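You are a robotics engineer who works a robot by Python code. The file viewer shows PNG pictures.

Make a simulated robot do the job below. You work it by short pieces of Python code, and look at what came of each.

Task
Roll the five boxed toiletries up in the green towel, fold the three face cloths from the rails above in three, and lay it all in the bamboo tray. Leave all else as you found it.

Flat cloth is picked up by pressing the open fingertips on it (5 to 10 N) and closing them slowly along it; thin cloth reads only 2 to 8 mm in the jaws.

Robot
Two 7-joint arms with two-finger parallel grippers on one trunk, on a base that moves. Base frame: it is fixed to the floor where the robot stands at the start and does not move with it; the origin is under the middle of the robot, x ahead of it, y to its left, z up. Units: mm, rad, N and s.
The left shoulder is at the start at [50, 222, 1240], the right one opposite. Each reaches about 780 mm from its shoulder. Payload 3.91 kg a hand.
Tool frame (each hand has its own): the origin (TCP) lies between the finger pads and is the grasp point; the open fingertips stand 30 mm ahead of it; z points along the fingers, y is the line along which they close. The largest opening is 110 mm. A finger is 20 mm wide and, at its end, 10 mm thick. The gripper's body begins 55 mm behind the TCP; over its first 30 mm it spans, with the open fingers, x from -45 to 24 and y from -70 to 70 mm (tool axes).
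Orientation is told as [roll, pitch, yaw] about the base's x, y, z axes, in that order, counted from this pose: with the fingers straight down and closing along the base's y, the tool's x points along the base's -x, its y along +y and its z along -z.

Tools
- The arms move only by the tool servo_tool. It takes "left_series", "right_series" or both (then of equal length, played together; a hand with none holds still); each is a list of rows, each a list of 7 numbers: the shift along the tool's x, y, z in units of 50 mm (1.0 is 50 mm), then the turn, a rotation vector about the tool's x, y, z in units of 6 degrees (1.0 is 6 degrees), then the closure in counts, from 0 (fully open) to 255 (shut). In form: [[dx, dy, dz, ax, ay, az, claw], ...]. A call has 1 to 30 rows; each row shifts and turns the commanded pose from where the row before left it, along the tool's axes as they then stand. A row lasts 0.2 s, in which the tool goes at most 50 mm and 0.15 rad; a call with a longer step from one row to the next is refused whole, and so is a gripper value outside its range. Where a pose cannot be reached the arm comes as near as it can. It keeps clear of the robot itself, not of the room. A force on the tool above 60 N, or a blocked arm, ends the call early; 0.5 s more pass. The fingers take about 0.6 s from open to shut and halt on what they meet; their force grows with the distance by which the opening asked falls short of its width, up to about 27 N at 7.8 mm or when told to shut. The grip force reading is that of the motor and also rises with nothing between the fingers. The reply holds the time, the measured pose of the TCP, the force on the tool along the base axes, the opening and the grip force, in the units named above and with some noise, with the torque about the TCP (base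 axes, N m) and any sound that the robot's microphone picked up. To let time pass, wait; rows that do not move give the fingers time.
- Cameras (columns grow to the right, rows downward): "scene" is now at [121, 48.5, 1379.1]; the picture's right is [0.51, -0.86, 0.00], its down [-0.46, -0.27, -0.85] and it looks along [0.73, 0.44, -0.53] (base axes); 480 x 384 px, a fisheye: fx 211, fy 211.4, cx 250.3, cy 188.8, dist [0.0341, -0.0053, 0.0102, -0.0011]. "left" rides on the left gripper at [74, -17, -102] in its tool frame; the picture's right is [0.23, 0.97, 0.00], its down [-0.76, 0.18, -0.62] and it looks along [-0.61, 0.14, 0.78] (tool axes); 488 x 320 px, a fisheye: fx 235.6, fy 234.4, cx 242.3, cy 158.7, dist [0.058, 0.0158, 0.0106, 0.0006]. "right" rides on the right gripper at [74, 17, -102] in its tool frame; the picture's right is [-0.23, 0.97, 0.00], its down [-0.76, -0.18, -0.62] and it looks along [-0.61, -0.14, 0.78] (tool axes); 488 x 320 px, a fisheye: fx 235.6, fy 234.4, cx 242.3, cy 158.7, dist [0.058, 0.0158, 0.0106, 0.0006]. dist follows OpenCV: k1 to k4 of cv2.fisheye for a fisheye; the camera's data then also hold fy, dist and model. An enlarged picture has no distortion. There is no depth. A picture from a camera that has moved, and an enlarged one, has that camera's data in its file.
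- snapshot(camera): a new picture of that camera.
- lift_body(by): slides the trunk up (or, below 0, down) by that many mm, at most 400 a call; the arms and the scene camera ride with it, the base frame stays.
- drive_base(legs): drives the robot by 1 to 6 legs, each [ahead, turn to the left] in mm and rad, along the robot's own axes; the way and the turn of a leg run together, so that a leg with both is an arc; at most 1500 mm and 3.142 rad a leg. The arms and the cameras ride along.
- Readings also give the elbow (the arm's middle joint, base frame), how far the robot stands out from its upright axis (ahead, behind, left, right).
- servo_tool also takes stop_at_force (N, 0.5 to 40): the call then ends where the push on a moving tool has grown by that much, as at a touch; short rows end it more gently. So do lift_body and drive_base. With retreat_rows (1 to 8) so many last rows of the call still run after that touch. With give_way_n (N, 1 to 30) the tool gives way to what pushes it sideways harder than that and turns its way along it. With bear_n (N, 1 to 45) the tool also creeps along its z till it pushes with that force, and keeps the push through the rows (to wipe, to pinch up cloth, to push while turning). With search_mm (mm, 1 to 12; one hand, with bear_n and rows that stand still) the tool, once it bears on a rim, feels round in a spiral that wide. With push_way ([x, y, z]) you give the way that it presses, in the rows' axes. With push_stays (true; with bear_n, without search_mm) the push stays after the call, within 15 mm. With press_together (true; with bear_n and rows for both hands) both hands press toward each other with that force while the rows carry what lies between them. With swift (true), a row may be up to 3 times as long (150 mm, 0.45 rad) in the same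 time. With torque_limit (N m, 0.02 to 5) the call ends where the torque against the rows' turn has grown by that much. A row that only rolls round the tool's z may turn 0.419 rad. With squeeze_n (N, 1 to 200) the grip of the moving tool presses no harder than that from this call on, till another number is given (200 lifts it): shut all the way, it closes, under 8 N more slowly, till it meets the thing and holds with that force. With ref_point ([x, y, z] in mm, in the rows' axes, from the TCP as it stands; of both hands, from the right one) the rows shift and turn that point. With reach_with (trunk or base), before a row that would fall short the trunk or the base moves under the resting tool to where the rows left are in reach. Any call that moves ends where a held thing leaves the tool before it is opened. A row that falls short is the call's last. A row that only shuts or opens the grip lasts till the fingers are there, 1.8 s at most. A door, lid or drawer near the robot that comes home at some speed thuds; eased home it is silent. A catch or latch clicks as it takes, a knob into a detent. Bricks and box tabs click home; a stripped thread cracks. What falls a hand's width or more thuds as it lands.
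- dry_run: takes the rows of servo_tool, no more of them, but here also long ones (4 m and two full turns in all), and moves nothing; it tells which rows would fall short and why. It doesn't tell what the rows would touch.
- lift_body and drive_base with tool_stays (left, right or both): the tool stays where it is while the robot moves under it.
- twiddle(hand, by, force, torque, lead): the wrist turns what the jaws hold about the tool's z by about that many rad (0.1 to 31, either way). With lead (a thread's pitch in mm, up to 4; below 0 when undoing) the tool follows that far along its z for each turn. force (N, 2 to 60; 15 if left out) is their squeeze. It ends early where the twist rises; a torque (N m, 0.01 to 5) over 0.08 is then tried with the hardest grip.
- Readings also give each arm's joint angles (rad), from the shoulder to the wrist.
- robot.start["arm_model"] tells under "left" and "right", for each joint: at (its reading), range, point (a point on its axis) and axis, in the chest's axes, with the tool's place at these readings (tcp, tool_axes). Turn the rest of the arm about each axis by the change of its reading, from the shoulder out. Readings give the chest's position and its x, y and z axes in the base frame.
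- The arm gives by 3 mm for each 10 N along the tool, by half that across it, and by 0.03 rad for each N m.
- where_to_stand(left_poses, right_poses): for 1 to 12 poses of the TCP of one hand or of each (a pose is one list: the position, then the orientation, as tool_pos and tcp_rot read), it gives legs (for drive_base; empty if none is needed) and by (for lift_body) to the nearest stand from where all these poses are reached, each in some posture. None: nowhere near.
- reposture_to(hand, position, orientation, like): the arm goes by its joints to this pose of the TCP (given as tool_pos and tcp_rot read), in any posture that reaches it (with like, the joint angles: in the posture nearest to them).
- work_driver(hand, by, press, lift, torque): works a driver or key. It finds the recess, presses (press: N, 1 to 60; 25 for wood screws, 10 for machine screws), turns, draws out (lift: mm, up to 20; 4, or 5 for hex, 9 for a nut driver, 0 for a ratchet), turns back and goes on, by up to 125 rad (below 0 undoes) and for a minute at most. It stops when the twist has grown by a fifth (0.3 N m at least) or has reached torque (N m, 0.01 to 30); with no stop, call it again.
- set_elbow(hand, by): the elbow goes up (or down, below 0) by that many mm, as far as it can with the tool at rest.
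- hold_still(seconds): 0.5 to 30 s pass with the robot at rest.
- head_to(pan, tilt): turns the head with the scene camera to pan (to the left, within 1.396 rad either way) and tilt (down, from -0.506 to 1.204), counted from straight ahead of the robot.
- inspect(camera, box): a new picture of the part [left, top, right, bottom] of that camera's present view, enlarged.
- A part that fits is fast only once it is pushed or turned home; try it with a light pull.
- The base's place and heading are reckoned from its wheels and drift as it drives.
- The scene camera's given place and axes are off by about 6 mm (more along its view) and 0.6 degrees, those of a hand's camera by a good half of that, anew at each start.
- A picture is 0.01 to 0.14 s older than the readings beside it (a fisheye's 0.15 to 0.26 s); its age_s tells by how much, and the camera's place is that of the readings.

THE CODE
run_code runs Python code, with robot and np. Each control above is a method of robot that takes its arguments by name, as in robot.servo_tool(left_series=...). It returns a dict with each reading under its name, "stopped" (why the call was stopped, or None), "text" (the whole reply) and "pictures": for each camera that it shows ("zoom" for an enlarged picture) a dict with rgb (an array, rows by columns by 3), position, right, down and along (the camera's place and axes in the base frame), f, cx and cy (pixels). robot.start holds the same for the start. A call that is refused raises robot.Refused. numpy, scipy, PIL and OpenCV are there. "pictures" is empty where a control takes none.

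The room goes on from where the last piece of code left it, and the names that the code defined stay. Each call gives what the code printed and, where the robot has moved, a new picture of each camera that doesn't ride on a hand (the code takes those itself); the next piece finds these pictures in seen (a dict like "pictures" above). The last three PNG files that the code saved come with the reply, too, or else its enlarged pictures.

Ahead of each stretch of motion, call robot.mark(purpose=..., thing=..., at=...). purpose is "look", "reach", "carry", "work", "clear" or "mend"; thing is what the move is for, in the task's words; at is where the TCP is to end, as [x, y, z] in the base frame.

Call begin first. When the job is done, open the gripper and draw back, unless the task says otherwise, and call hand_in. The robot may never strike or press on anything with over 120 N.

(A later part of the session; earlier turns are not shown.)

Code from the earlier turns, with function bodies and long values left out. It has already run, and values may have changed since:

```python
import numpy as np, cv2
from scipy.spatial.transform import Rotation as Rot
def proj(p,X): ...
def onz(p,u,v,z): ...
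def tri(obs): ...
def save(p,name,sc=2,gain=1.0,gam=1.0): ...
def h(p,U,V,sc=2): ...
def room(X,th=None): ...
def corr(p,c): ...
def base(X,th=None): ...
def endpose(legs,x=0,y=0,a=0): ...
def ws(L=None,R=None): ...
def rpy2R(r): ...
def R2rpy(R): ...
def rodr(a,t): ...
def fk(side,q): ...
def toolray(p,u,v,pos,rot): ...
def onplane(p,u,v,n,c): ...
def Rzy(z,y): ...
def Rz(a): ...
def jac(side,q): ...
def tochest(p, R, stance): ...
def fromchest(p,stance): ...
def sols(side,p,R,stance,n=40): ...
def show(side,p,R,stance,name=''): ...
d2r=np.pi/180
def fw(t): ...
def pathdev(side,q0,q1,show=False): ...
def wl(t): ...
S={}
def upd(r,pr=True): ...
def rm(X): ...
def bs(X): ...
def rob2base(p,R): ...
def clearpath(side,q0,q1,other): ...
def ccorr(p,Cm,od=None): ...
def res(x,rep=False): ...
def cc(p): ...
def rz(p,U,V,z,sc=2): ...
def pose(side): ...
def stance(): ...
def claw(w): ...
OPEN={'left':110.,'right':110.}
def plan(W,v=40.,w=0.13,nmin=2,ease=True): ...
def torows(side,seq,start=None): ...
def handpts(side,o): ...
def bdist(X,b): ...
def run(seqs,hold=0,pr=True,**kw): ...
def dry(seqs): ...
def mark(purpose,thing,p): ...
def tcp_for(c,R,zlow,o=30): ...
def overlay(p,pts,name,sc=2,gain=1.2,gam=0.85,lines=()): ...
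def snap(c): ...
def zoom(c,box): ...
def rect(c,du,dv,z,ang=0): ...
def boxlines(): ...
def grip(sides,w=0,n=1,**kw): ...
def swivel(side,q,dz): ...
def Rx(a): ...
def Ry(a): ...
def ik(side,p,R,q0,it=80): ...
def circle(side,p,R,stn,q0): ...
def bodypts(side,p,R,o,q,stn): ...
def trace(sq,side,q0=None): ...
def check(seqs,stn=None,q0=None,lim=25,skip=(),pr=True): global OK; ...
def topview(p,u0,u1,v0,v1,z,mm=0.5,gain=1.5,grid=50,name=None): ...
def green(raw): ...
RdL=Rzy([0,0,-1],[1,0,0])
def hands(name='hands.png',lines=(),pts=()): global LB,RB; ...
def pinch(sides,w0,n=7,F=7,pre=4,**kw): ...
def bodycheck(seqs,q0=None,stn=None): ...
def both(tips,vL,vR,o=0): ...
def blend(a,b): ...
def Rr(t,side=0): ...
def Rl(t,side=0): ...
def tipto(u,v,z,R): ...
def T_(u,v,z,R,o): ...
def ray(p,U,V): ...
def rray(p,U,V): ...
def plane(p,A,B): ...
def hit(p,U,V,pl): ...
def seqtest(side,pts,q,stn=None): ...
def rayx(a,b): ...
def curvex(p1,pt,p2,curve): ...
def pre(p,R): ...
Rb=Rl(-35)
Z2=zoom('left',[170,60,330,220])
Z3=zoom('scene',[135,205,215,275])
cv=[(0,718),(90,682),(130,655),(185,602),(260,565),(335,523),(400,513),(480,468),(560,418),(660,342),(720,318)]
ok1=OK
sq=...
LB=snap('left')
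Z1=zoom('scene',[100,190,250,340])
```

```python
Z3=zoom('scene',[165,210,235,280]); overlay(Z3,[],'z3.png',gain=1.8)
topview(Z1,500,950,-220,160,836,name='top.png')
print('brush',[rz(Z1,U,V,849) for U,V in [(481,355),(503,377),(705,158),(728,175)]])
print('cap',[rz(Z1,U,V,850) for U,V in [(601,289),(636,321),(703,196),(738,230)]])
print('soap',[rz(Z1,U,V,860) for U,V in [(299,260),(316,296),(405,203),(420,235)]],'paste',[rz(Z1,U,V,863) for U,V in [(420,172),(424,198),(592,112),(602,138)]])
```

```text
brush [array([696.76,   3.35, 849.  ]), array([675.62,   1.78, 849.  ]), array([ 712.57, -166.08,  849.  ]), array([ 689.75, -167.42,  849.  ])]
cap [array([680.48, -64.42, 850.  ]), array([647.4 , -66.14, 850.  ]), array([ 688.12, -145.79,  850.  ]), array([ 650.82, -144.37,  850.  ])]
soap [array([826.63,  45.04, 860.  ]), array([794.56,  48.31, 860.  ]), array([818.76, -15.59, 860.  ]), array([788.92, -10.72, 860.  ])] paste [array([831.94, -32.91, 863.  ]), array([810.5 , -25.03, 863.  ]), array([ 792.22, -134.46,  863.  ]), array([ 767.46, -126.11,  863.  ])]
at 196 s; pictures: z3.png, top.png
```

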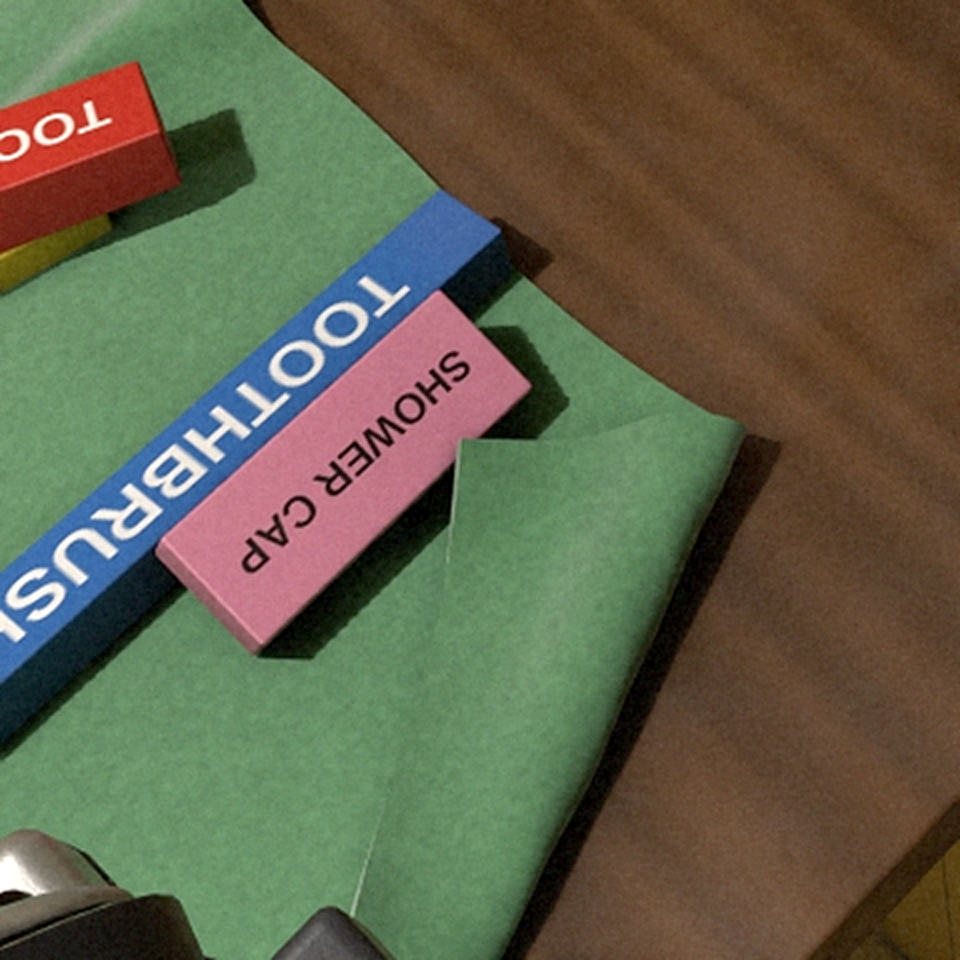

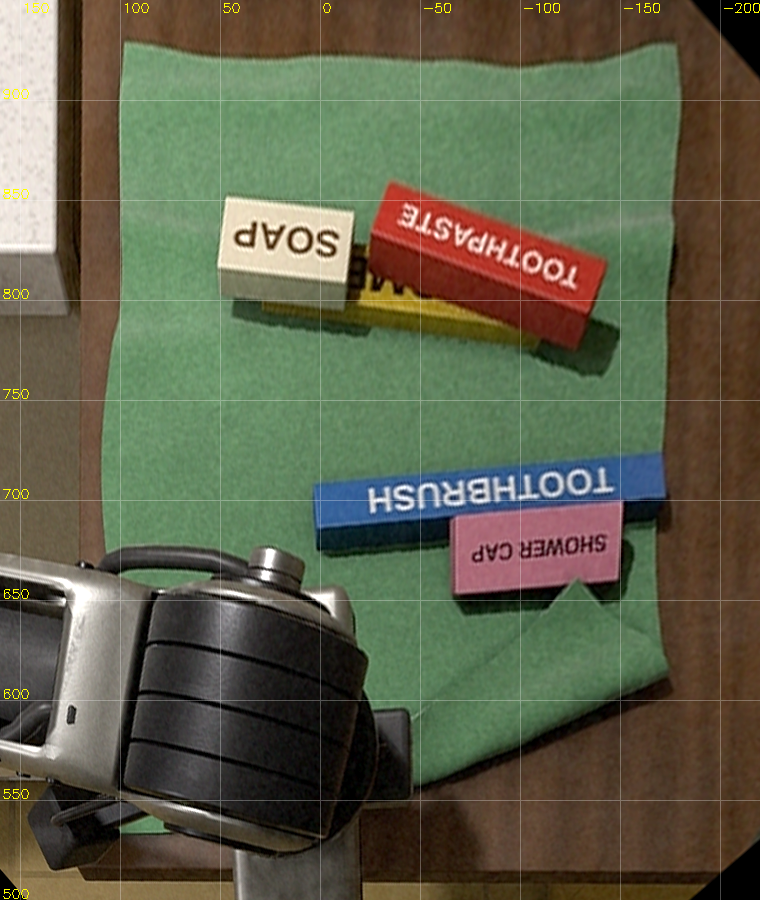

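```python
def Rq(t,yaw=0,side=0): return Rz(yaw*d2r)@Rx(side*d2r)@Ry(-t*d2r)@Rz(-np.pi/2)@RdL
Rc=Rq(28,4)
sq=plan({'left':[T_(547,-2,852,Rl(18,-8),24),T_(556,-6,885,Rl(20,-10),40),(tipto(600,-50,905,Rl(22,-8)),Rz(-0.7)@Rl(12,-18),75),T_(648,-102,886,Rq(26,4),96)]},v=[3,25,35,35],w=0.145); check(sq); bodycheck(sq)
def handgap(pL,RL,oL,qL,stn=None):
    stn=stn or stance(); A=bodypts('left',pL,RL,oL,qL,stn); B=bodypts('right',*pose('right'),OPEN['right'],np.array(S['right_joint angles']),stn)
    return min((round(np.linalg.norm(a[1]-b[1])-a[2]-b[2]),a[0],b[0]) for a in A for b in B)
q=check(sq,pr=False)['left']; ok1=OK
for p in [sq['left'][-1],T_(670,-105,844.5,Rc,96),T_(598,-112,848,Rq(15,4),79),T_(680,-70,885,Rq(8,0),79),T_(763,-38,841,Rq(0,-8),79)]:
    q=check({'left':[p]},q0={'left':q})['left']; print(handgap(*p,q))
print(ok1)
```

```text
left rows 18 ikerr 0.0001 margin 0.1 J 6 q [1.03, 0.27, -1.46, 1.67, 0.64, -1.78, -1.13] elbow [ 652.  162. 1092.]
     {('tip', 'table'): (10.6, 0)}
  torso left {}
left rows 1 ikerr 0.0 margin 0.23 J 6 q [1.03, 0.27, -1.46, 1.67, 0.64, -1.78, -1.13] elbow [ 652.  162. 1092.]
     {}
(60, 'wrist', 'bar')
left rows 1 ikerr 0.0 margin 0.35 J 6 q [0.99, 0.26, -1.52, 1.54, 0.57, -1.65, -1.16] elbow [ 645.  162. 1082.]
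     {('tip', 'table'): (9.8, 0)}
(54, 'wrist', 'box')
left rows 1 ikerr 0.0001 margin 0.31 J 6 q [0.94, 0.23, -1.43, 1.61, 0.72, -1.69, -1.13] elbow [ 634.  157. 1070.]
     {('tip', 'table'): (15.4, 0)}
(42, 'wrist', 'box')
left rows 1 ikerr 0.0 margin 0.38 J 6 q [1.02, 0.47, -1.29, 1.65, 0.95, -1.63, -1.44] elbow [ 672.  218. 1102.]
     {}
(143, 'bar', 'bar')
left rows 1 ikerr 0.0 margin 0.56 J 6 q [1.02, 0.53, -1.26, 1.28, 1.11, -1.45, -1.96] elbow [ 676.  234. 1106.]
     {('tip', 'table'): (11.0, 0)}
(233, 'bar', 'tip')
False
at 196 s; pictures: none, as the robot has not moved
```

```python
sq=plan({'left':[T_(547,-2,852,Rl(18,-8),24),T_(556,-10,880,Rx(-16*d2r)@Ry(-22*d2r)@Rz(-0.2)@RdL,40),T_(600,-55,895,Rx(-14*d2r)@Ry(-26*d2r)@Rz(-0.85)@RdL,75),T_(650,-103,882,Rc,96)]},v=[3,25,35,35],w=0.145); check(sq); bodycheck(sq)
if OK:
    mark('reach','shower cap box',tipto(670,-105,844.5,Rc)); run(sq)
LB=snap('left'); overlay(LB,[],'l.png',gain=1.3)
Z1=zoom('scene',[100,190,250,340]); overlay(Z1,[],'z1.png',gain=1.6)
```

```text
left rows 16 ikerr 0.0 margin 0.17 J 6 q [1.03, 0.26, -1.49, 1.66, 0.61, -1.78, -1.12] elbow [ 650.  159. 1092.]
     {('tip', 'table'): (10.6, 0)}
  torso left {}
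t=199.5 stopped=None base=[126.6, 226.5, 0.029] chest z=1240.0
left: p=[ 635.91 -103.7   908.1 ] z=[0.47, 0.03, -0.88] y=[0.07, -1.0, -0.0] F=[-0.36  0.02 -0.3 ] open=96.1 gf=0.2 elbow=[ 650.  159. 1091.]
     q=[1.03, 0.27, -1.49, 1.67, 0.61, -1.78, -1.12]
right: p=[ 504.19 -219.81  937.5 ] z=[0.63, -0.31, -0.71] y=[-0.63, 0.32, -0.7] F=[ 0.68  1.24 -2.9 ] open=34.0 gf=0.1 elbow=[ 130. -115.  943.]
     q=[-0.11, 0.1, -0.4, 2.25, -0.15, -1.35, -1.32]
  | left joints allow a turn about the tool's z of: [2.269, -3.665] | stops so far: 1
   err {'left': [-0.0, 0.3, -0.4]}
at 199 s; pictures: scene, l.png, z1.png
```

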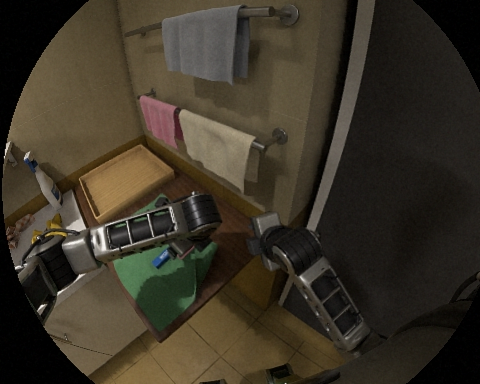

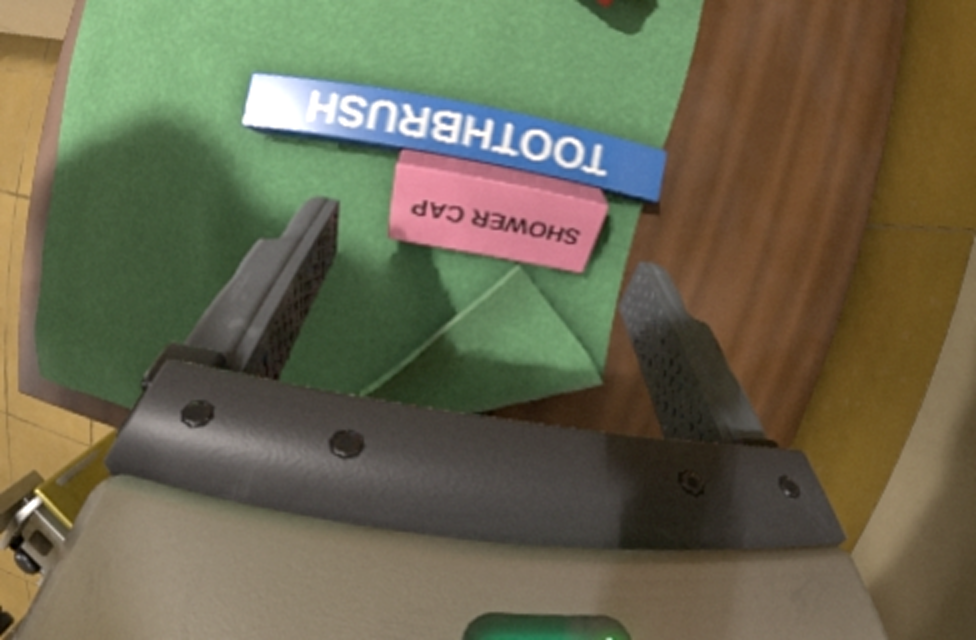

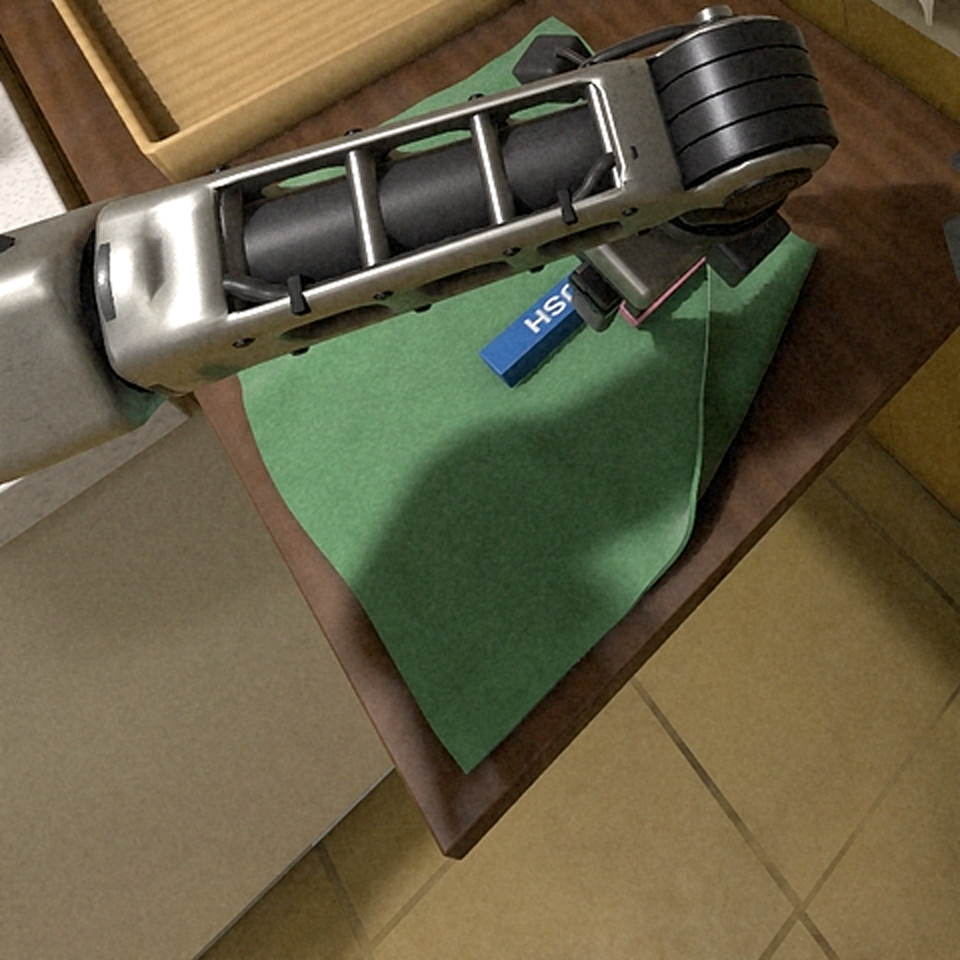

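```python
for a,b in [((157,546),(398,165)),((259,650),(390,237)),((439,289),(607,207)),((532,384),(583,272)),((461,437),(519,265)),((441,190),(666,151))]:
    print(rayx(rray(Z3,*a),rray(LB,*b)))
print('near-left corner',rz(Z1,467,773,833),'crease',rz(Z1,815,252,838),rz(Z1,700,500,840))
```

```text
(array([671.56, -64.15, 862.36]), np.float64(4.452253429459468))
(array([644.91, -66.74, 846.87]), np.float64(3.8006528413865435))
(array([ 676.01, -141.48,  868.73]), np.float64(1.062417680826366))
(array([ 650.7 , -144.9 ,  851.54]), np.float64(1.4665950763546953))
(array([ 646.53, -120.27,  859.81]), np.float64(4.068583113241453))
(array([ 707.19, -163.44,  857.26]), np.float64(1.1093868410433123))
near-left corner [535.15 102.71 833.  ] crease [ 608.47 -169.55  838.  ] [544.85 -31.36 840.  ]
at 199 s; pictures: none, as the robot has not moved
```

```python
sq=plan({'left':[T_(669,-104.5,844.5,Rc,96)]},v=14); check(sq)
if OK:
    run(sq,pr=False); print(room(S['left_wrist_force']))
    grip(['left'],0,squeeze_n=12); print(S['left_opening'],S['left_gripper_force'],room(S['left_wrist_force']))
    if 73<S['left_opening']<84:
        sq=plan({'left':[T_(660,-104.5,850,Rq(26,4),0),T_(630,-112,851,Rq(20,10,-5),0),T_(592,-122,851,Rq(15,15,-8),0),T_(592,-118,872,Rq(14,12,-8),0)]},v=[10,22,22,16],w=0.12); q=check(sq)['left']; print(handgap(*sq['left'][-1],q))
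        if OK and handgap(*sq['left'][-1],q)[0]>20:
            mark('work','green towel, dog-ear',sq['left'][-1][0]); run(sq)
LB=snap('left'); overlay(LB,[],'l.png',gain=1.3)
Z1=zoom('scene',[100,190,250,340]); overlay(Z1,[],'z1.png',gain=1.6)
```

```text
left rows 5 ikerr 0.0 margin 0.24 J 6 q [1.0, 0.26, -1.52, 1.54, 0.57, -1.66, -1.15] elbow [ 645.  163. 1082.]
     {('tip', 'table'): (9.8, 4)}
[-0.9 -1.2  0.5]
78.6 9.8 [-0.94 -0.92  0.5 ]
left rows 7 ikerr 0.0 margin 0.31 J 6 q [0.92, 0.26, -1.37, 1.74, 0.67, -1.7, -0.95] elbow [ 637.  169. 1067.]
     {('tip', 'table'): (13.1, 0)}
(40, 'box', 'box')
t=204.0 stopped=None base=[126.6, 226.5, 0.029] chest z=1239.9
left: p=[ 583.34 -116.17  900.7 ] z=[0.26, -0.08, -0.96] y=[0.21, -0.97, 0.14] F=[ 0.34 -0.88 -2.9 ] open=78.3 gf=10.6 elbow=[ 637.  168. 1066.]
     q=[0.92, 0.26, -1.37, 1.74, 0.67, -1.7, -0.95]
right: p=[ 504.19 -219.81  937.5 ] z=[0.63, -0.31, -0.71] y=[-0.63, 0.32, -0.7] F=[ 1.5  1.5 -3.1] open=34.0 gf=0.2 elbow=[ 130. -115.  943.]
     q=[-0.11, 0.1, -0.4, 2.25, -0.15, -1.35, -1.32]
  | left joints allow a turn about the tool's z of: [2.443, -3.142] | stops so far: 1
   err {'left': [-0.7, -0.6, -0.1]}
at 204 s; pictures: scene, l.png, z1.png
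```

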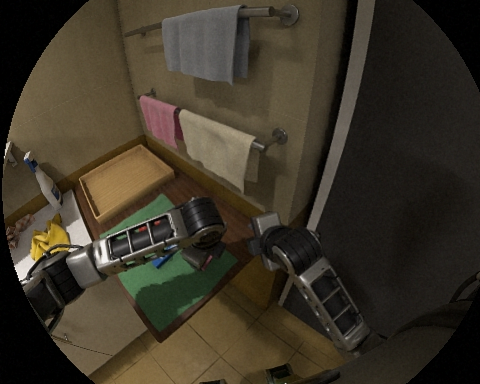

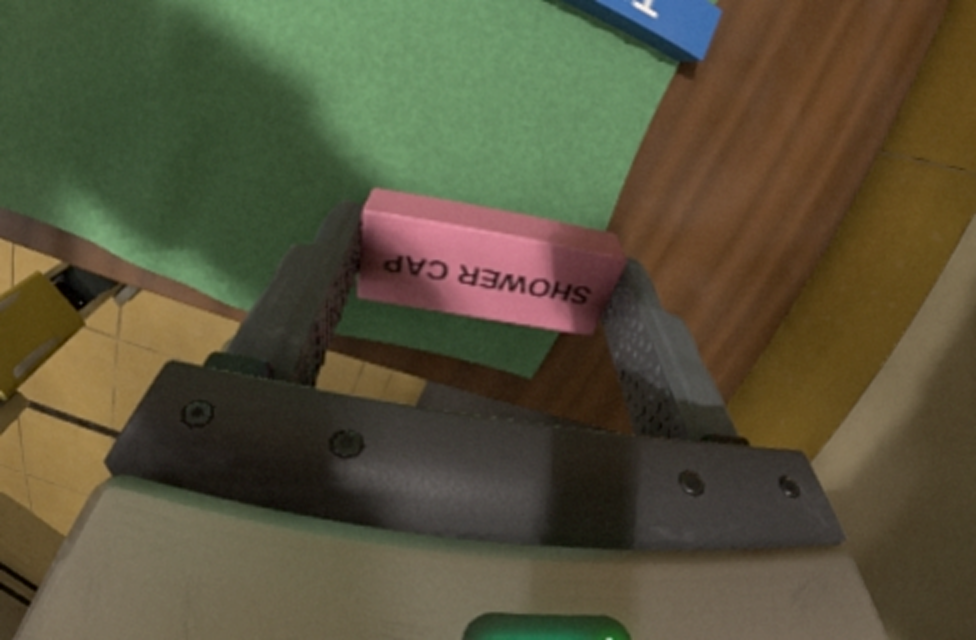

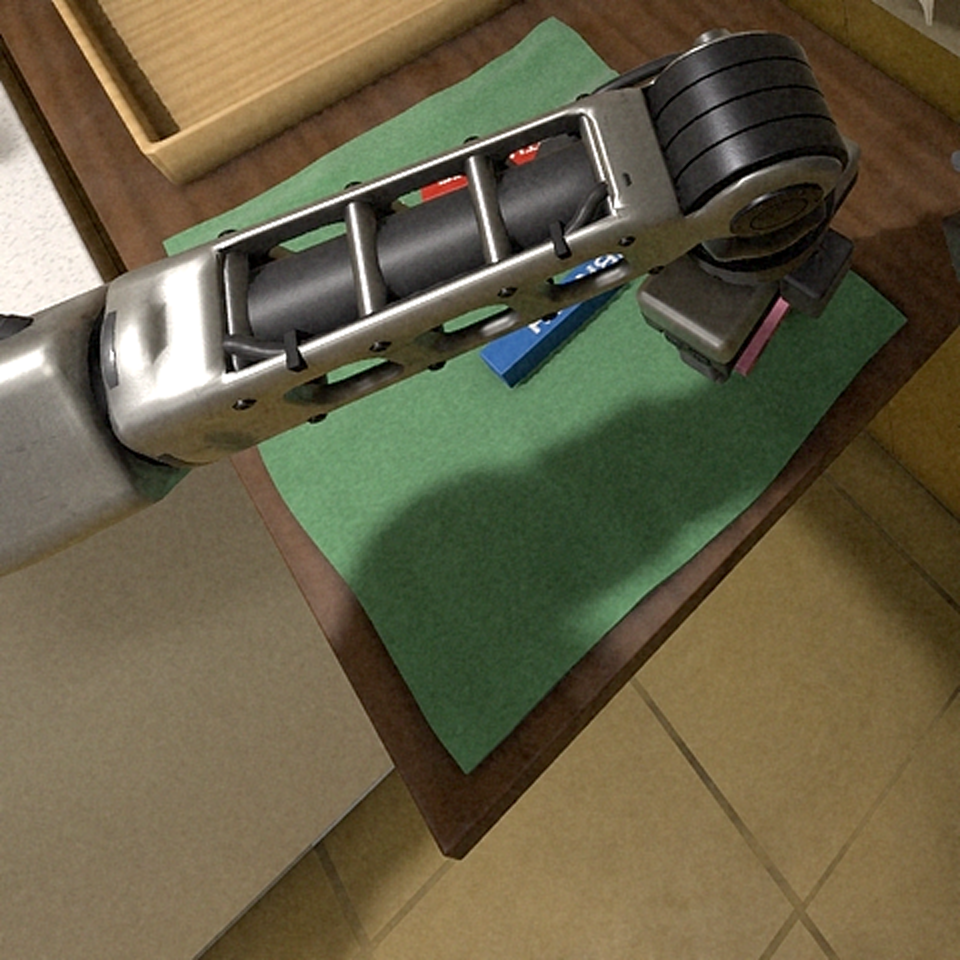

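```python
from scipy.optimize import least_squares as LSQ
def boxfit(p,obs,dims,c0,R0):
    """obs: [((sx,sy,sz),(U,V))]; box axes: x along u (width), y along v (length), z up"""
    rs=[rray(p,*q) for _,q in obs]
    def f(x):
        R=Rot.from_rotvec(x[3:]).as_matrix()@R0; o=[]
        for (s,_),(a,d) in zip(obs,rs):
            X=x[:3]+R@(np.array(s)*np.array(dims)/2)-a; o+=list(X-(X@d)*d)
        return o
    r=LSQ(f,np.r_[c0,0,0,0]); return r.x[:3],Rot.from_rotvec(r.x[3:]).as_matrix()@R0,np.abs(r.fun).max()
p,R=pose('left'); R0=R@(Rz(-np.pi/2)@RdL).T
c,Rb_,e=boxfit(LB,[((1,1,1),(365,207)),((-1,1,1),(358,297)),((1,-1,1),(624,254)),((-1,-1,1),(590,333)),((1,1,-1),(375,188)),((1,-1,-1),(617,234))],(32,78.6,14),p+27*R[:,2],R0)
print('offset from tips (hand-upright axes)',R0.T@(c-(p+30*R[:,2])),'rot deg',np.degrees(Rot.from_matrix(R0.T@Rb_).as_rotvec()),e)
```

```text
offset from tips (hand-upright axes) [-3.48 -0.97  3.24] rot deg [0.37 0.19 0.98] 0.6272031948429895
at 204 s; pictures: none, as the robot has not moved
```

```python
Rp=Rq(0,-9)
sq=plan({'left':[T_(680,-80,885,Rq(8,2,-4),0),T_(755,-43,872,Rq(1,-8),0),T_(766,-39.5,853,Rp,0),T_(767,-39.5,837.8,Rp,0)]},v=[40,35,18,10],w=0.12); check(sq)
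if OK:
    mark('carry','shower cap box',sq['left'][-1][0]); r=run(sq,pr=False); print(room(S['left_wrist_force']),pose('left')[0]-sq['left'][-1][0])
    grip(['left'],90)
    Rg=Rz(5*d2r)@Rl(0)
    sq=plan({'left':[T_(764,-40,862,Rp,90),T_(735,-55,885,Rq(3,25,-4),70),T_(700,-76,880,Rq(0,88,-3),42),T_(694,-80,868,Rg,38)]},v=[18,30,30,20],w=0.145); check(sq)
    if OK:
        mark('reach','toothbrush box',tipto(693.5,-82,839,Rg)); run(sq)
LB=snap('left'); overlay(LB,[],'l.png',gain=1.3)
Z1=zoom('scene',[110,170,230,290]); overlay(Z1,[],'z1.png',gain=1.6)
```

```text
left rows 10 ikerr 0.0001 margin 0.32 J 6 q [1.02, 0.52, -1.26, 1.25, 1.11, -1.44, -1.99] elbow [ 675.  230. 1104.]
     {('tip', 'table'): (7.8, 9)}
[0.22 0.96 1.5 ] [ 0.94 -1.06 -0.7 ]
left rows 16 ikerr 0.0 margin 0.3 J 6 q [0.86, 0.37, -1.01, 1.45, 0.88, -1.7, -0.03] elbow [ 645.  203. 1063.]
     {('tip', 'table'): (16.2, 0)}
t=210.7 stopped=None base=[126.6, 226.5, 0.029] chest z=1241.0
left: p=[693.9  -80.67 898.8 ] z=[-0.0, 0.0, -1.0] y=[1.0, 0.09, -0.0] F=[-1.2  0.9  1.2] open=39.7 gf=0.1 elbow=[ 645.  203. 1064.]
     q=[0.86, 0.37, -1.01, 1.44, 0.88, -1.7, -0.02]
right: p=[ 504.19 -219.81  937.5 ] z=[0.63, -0.31, -0.71] y=[-0.63, 0.32, -0.7] F=[ 0.54  1.72 -3.4 ] open=34.0 gf=0.1 elbow=[ 130. -115.  944.]
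     q=[-0.11, 0.1, -0.4, 2.24, -0.15, -1.35, -1.32]
  | left joints allow a turn about the tool's z of: [3.142, -3.84] | stops so far: 1
   err {'left': [-0.1, -0.7, 0.8]}
at 211 s; pictures: scene, l.png, z1.png
```

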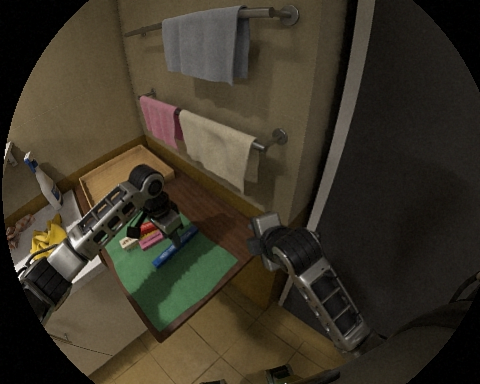

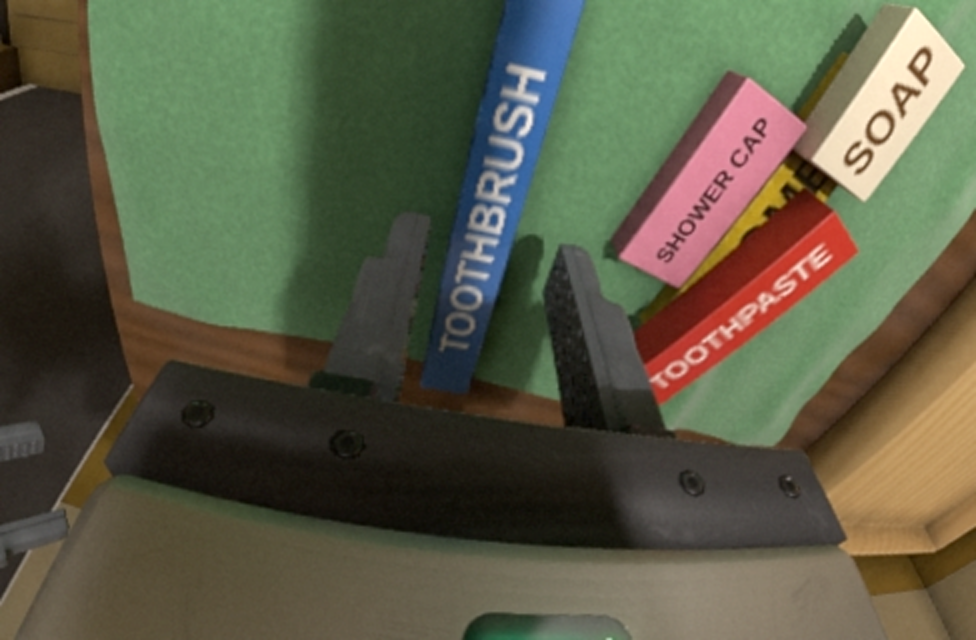

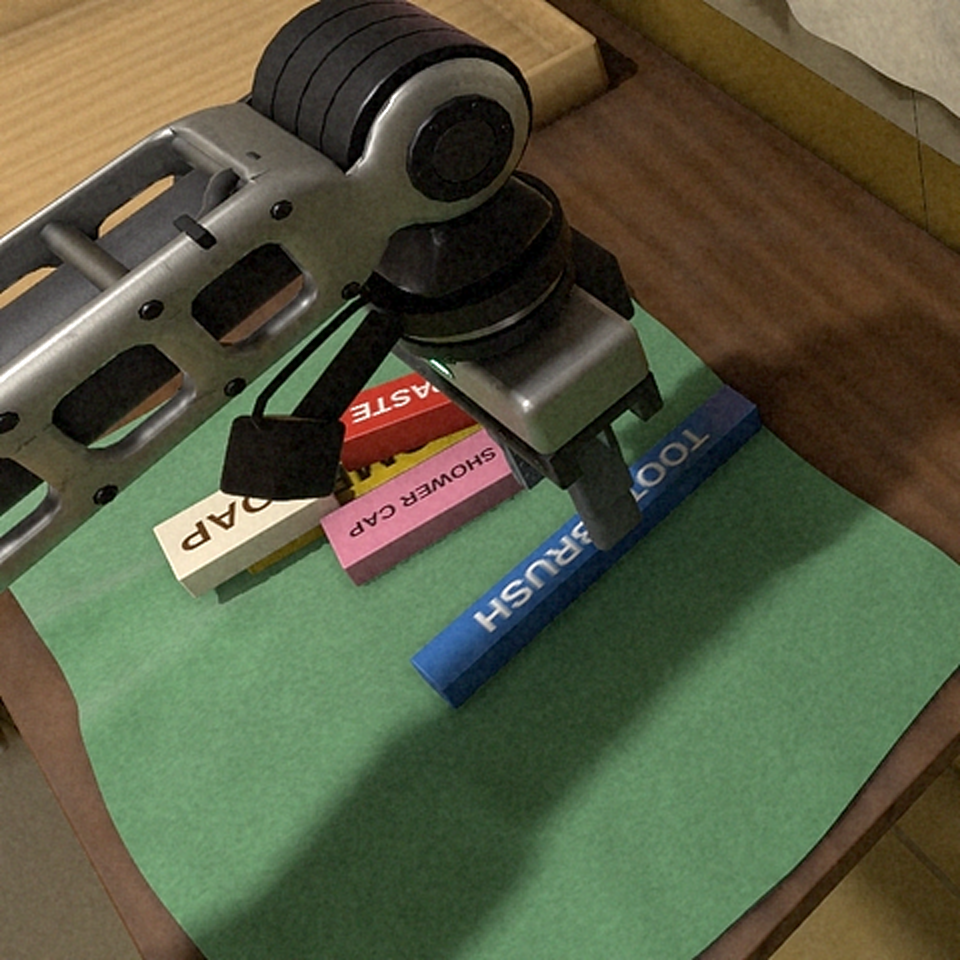

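```python
cp=[rz(LB,U,V,847) for U,V in [(748,78),(805,126),(618,258),(679,287)]]; print('cap',cp,np.mean(cp,0))
print('brush',[rz(LB,U,V,849) for U,V in [(422,387),(467,393),(507,5),(570,5)]])
print('paste',[rz(LB,U,V,863) for U,V in [(837,216),(857,251)]],'soap',[rz(LB,U,V,860) for U,V in [(915,8),(962,66),(812,163),(864,199)]])
sq=plan({'left':[T_(694,-82,839.5,Rg,36)]},v=14); check(sq)
if OK:
    run(sq,pr=False); grip(['left'],0,squeeze_n=15); print(S['left_opening'],S['left_gripper_force'],room(S['left_wrist_force']))
    if 17<S['left_opening']<24:
        Rp=Rz(-9*d2r)@Rl(0)
        sq=plan({'left':[T_(697,-80,860,Rg,0),T_(735,-50,872,Rz(-4*d2r)@Rl(0),0),T_(757,-37,867,Rp,0),T_(758,-37,859,Rp,0)]},v=[16,25,18,8],w=0.1); check(sq)
        if OK:
            mark('carry','toothbrush box',tipto(759,-37,854,Rp)); run(sq,pr=False); print(room(S['left_wrist_force']),pose('left')[0]-sq['left'][-1][0])
LB=snap('left'); overlay(LB,[],'l.png',gain=1.3)
Z1=zoom('scene',[110,170,230,290]); overlay(Z1,[],'z1.png',gain=1.6)
```

```text
cap [array([757.33,   0.17, 847.  ]), array([787.72,  -4.21, 847.  ]), array([745.76, -79.54, 847.  ]), array([777.1 , -83.15, 847.  ])] [766.98 -41.68 847.  ]
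brush [array([ 690.7 , -170.74,  849.  ]), array([ 711.88, -167.9 ,  849.  ]), array([675.68,  -9.45, 849.  ]), array([693.  ,  -3.07, 849.  ])]
paste [array([810.07, -25.79, 863.  ]), array([830.86, -33.82, 863.  ])] soap [array([793.12,  47.7 , 860.  ]), array([825.44,  44.2 , 860.  ]), array([788.52, -14.09, 860.  ]), array([820.03, -15.41, 860.  ])]
left rows 4 ikerr 0.0 margin 0.32 J 6 q [0.83, 0.35, -1.03, 1.38, 0.85, -1.63, -0.06] elbow [ 638.  201. 1056.]
     {('tip', 'table'): (9.5, 3)}
21.1 13.0 [-0.36  2.52  2.2 ]
left rows 8 ikerr 0.0 margin 0.33 J 6 q [0.89, 0.49, -1.01, 1.35, 0.96, -1.61, -0.44] elbow [ 661.  235. 1080.]
     {('tip', 'table'): (16.5, 0)}
[-0.12 -0.16  0.1 ] [ 0.36  0.5  -0.1 ]
at 215 s; pictures: scene, l.png, z1.png
```

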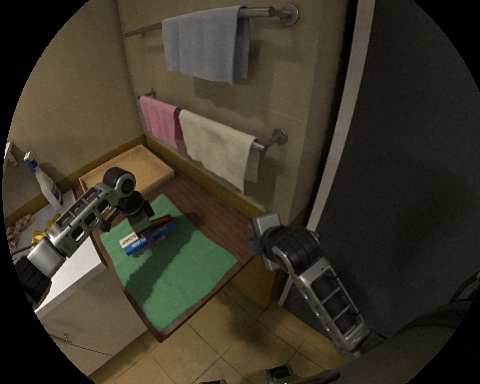

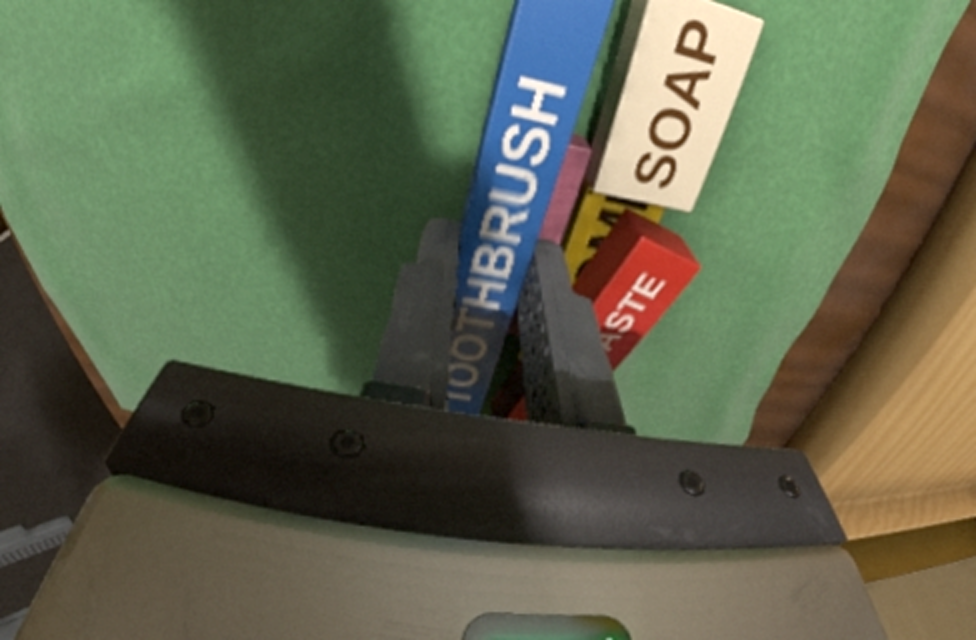

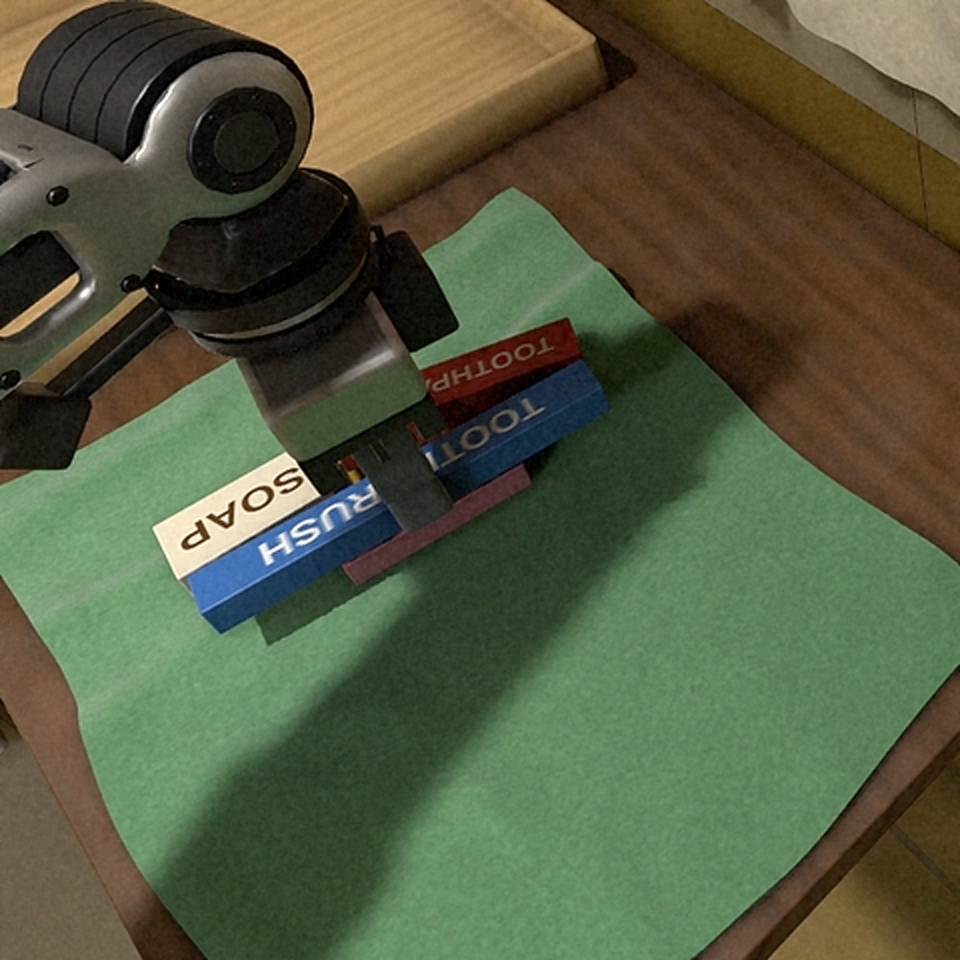

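```python
sq=plan({'left':[T_(763.5,-39,854,Rp,0)]},v=4); check(sq)
if OK:
    run(sq,pr=False); print(room(S['left_wrist_force']),pose('left')[0]-sq['left'][-1][0])
    grip(['left'],29)
    sq=plan({'left':[T_(763.5,-39,872,Rp,29),T_(772,-45,880,Rp,60),T_(784,-53,876,Rp,96),T_(785,-54,868,Rp,96)]},v=[12,6,6,8]); check(sq)
    if OK:
        mark('reach','the five boxes',tipto(785,-54,837,Rp)); run(sq,pr=False)
LB=snap('left'); overlay(LB,[],'l.png',gain=1.3)
Z1=zoom('scene',[110,170,230,290]); overlay(Z1,[],'z1.png',gain=1.6)
```

```text
left rows 4 ikerr 0.0001 margin 0.41 J 6 q [0.91, 0.49, -1.03, 1.31, 0.97, -1.58, -0.46] elbow [ 662.  231. 1081.]
     {('tip', 'table'): (24.0, 3)}
[-1.92  1.44  0.  ] [ 0.02 -0.12 -0.1 ]
left rows 9 ikerr 0.0001 margin 0.37 J 6 q [0.98, 0.43, -1.02, 1.17, 0.98, -1.59, -0.53] elbow [ 666.  209. 1093.]
     {}
at 219 s; pictures: scene, l.png, z1.png
```

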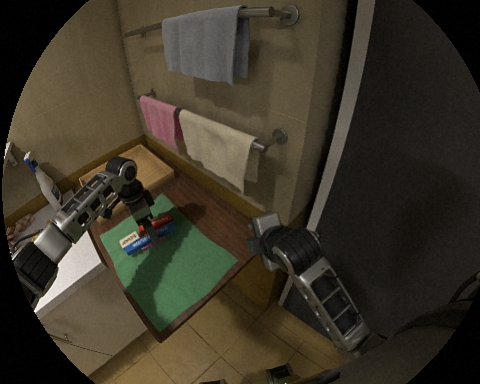

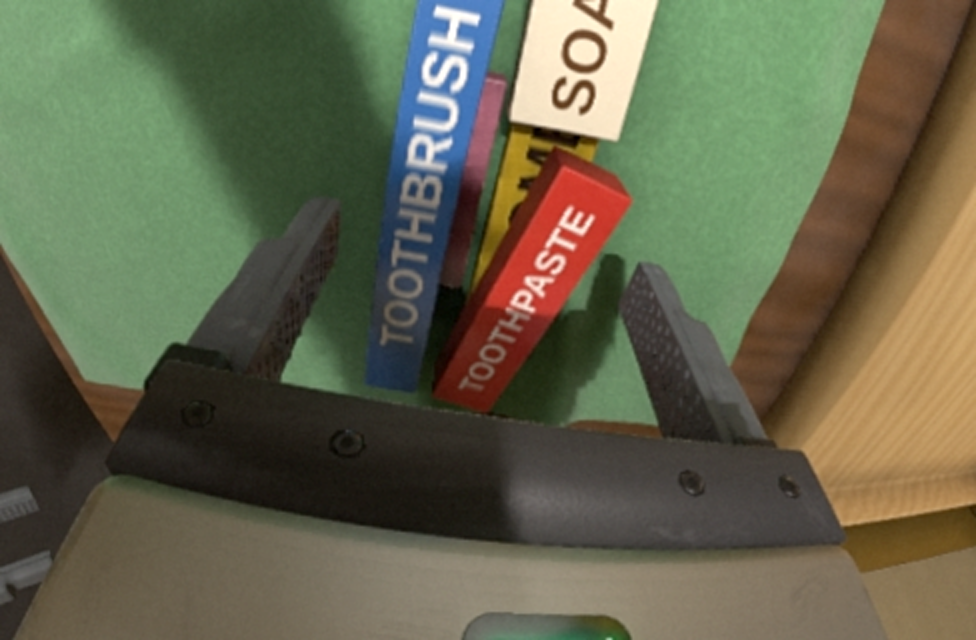

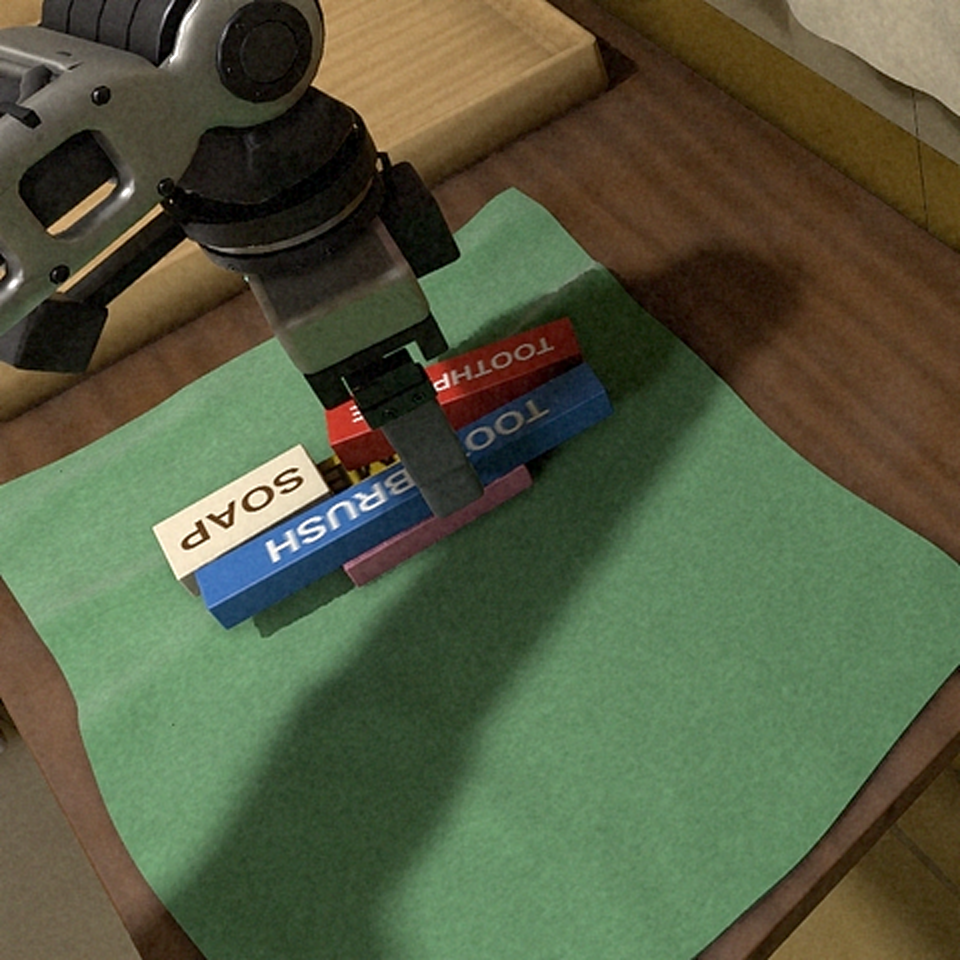

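```python
sq=plan({'left':[T_(784,-54,837.5,Rp,96),T_(780.5,-53.5,837.5,Rp,66)]},v=[12,0.9]); check(sq)
if OK:
    mark('work','the five boxes, squaring the stack',tipto(774,-53,838,Rl(0)))
    run(sq,pr=False,squeeze_n=9); print(S['left_opening'],room(S['left_wrist_force']))
    grip(['left'],50,squeeze_n=9); print(S['left_opening'],S['left_gripper_force'],room(S['left_wrist_force']))
    if 57<S['left_opening']<66:
        sq=plan({'left':[T_(780,-53.5,842,Rp,50),T_(775,-51,842,Rl(0),50),T_(775,-51,838,Rl(0),50)]},v=[4,4,4],w=0.05); check(sq)
        if OK: run(sq,pr=False,squeeze_n=9); print(S['left_opening'],room(S['left_wrist_force']))
LB=snap('left'); overlay(LB,[],'l.png',gain=1.3)
Z1=zoom('scene',[110,170,230,290]); overlay(Z1,[],'z1.png',gain=1.6)
```

```text
left rows 8 ikerr 0.0 margin 0.43 J 6 q [0.93, 0.41, -1.03, 1.13, 0.95, -1.53, -0.54] elbow [ 659.  207. 1082.]
     {('tip', 'table'): (7.5, 3)}
68.6 [ 2.86 -0.02  0.1 ]
61.0 7.6 [ 3.3 -0.1  0.3]
left rows 7 ikerr 0.0001 margin 0.45 J 6 q [0.91, 0.42, -1.01, 1.17, 0.93, -1.55, -0.37] elbow [ 656.  211. 1077.]
     {('tip', 'table'): (8.0, 6)}
61.0 [0.36 0.98 0.4 ]
at 230 s; pictures: scene, l.png, z1.png
```

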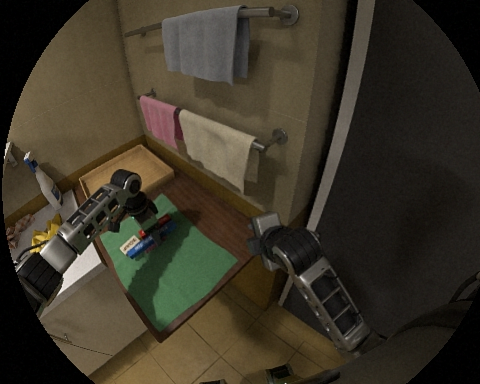

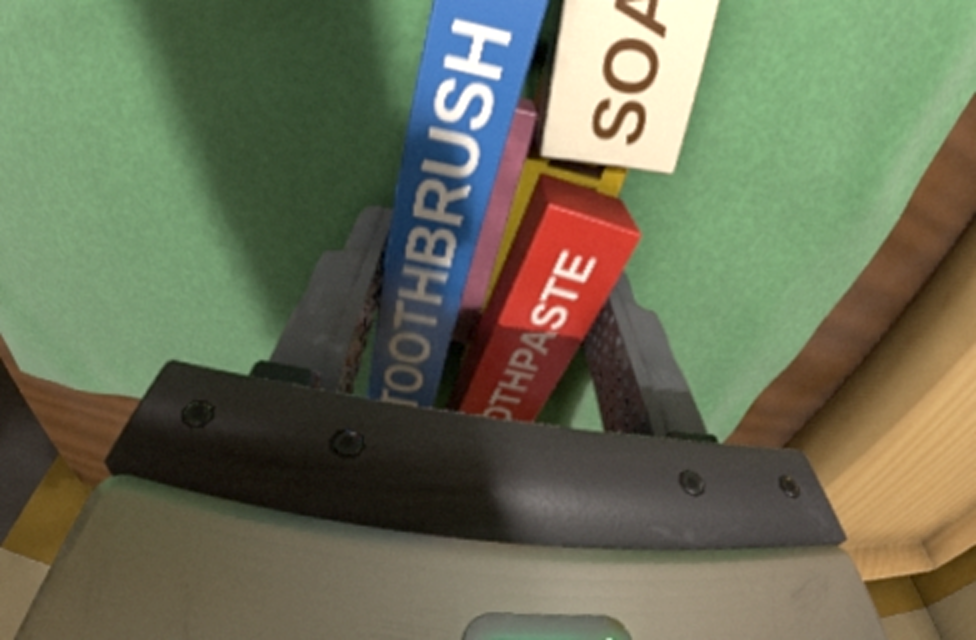

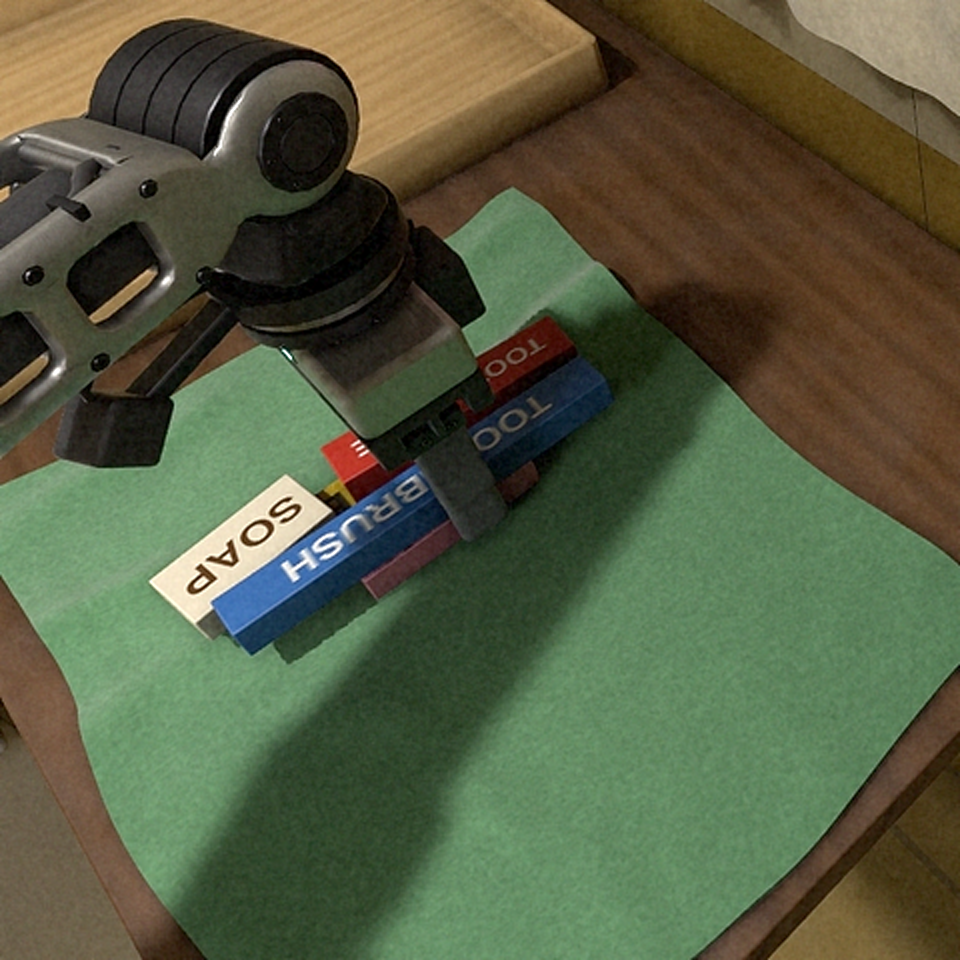

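```python
print('soap',[rz(Z1,U,V,860) for U,V in [(149,581),(195,624),(287,475),(333,513)]],[rz(LB,U,V,860) for U,V in [(673,172),(543,155)]])
print('tri',rayx(rray(Z1,287,475),rray(LB,673,172)))
print('brush',[rz(Z1,U,V,863) for U,V in [(211,600),(232,631),(585,358),(604,380)]])
print('paste',[rz(Z1,U,V,863) for U,V in [(322,444),(338,472),(552,315),(574,343)]])
print('comb left bottom shadow',rz(Z1,272,645,833))
Z3=zoom('scene',[122,222,162,262]); overlay(Z3,[],'z3.png',gain=2.0)
Z4=zoom('scene',[100,180,250,340]);topview(Z4,500,950,-220,160,833,name='top.png')
```

```text
soap [array([802.66,  57.35, 860.  ]), array([768.92,  52.98, 860.  ]), array([810.4 ,  -3.56, 860.  ]), array([776.52,  -7.76, 860.  ])] [array([810.82,  -4.78, 860.  ]), array([777.67,  -9.5 , 860.  ])]
tri (array([810.02,  -4.02, 860.88]), np.float64(1.1659101391093487))
brush [array([772.06,  44.06, 863.  ]), array([752.13,  44.35, 863.  ]), array([ 765.14, -126.61,  863.  ]), array([ 747.14, -125.03,  863.  ])]
paste [array([811.78, -21.23, 863.  ]), array([792.15, -18.9 , 863.  ]), array([ 800.45, -131.18,  863.  ]), array([ 777.03, -128.33,  863.  ])]
comb left bottom shadow [758.65  38.   833.  ]
at 233 s; pictures: z3.png, top.png
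```

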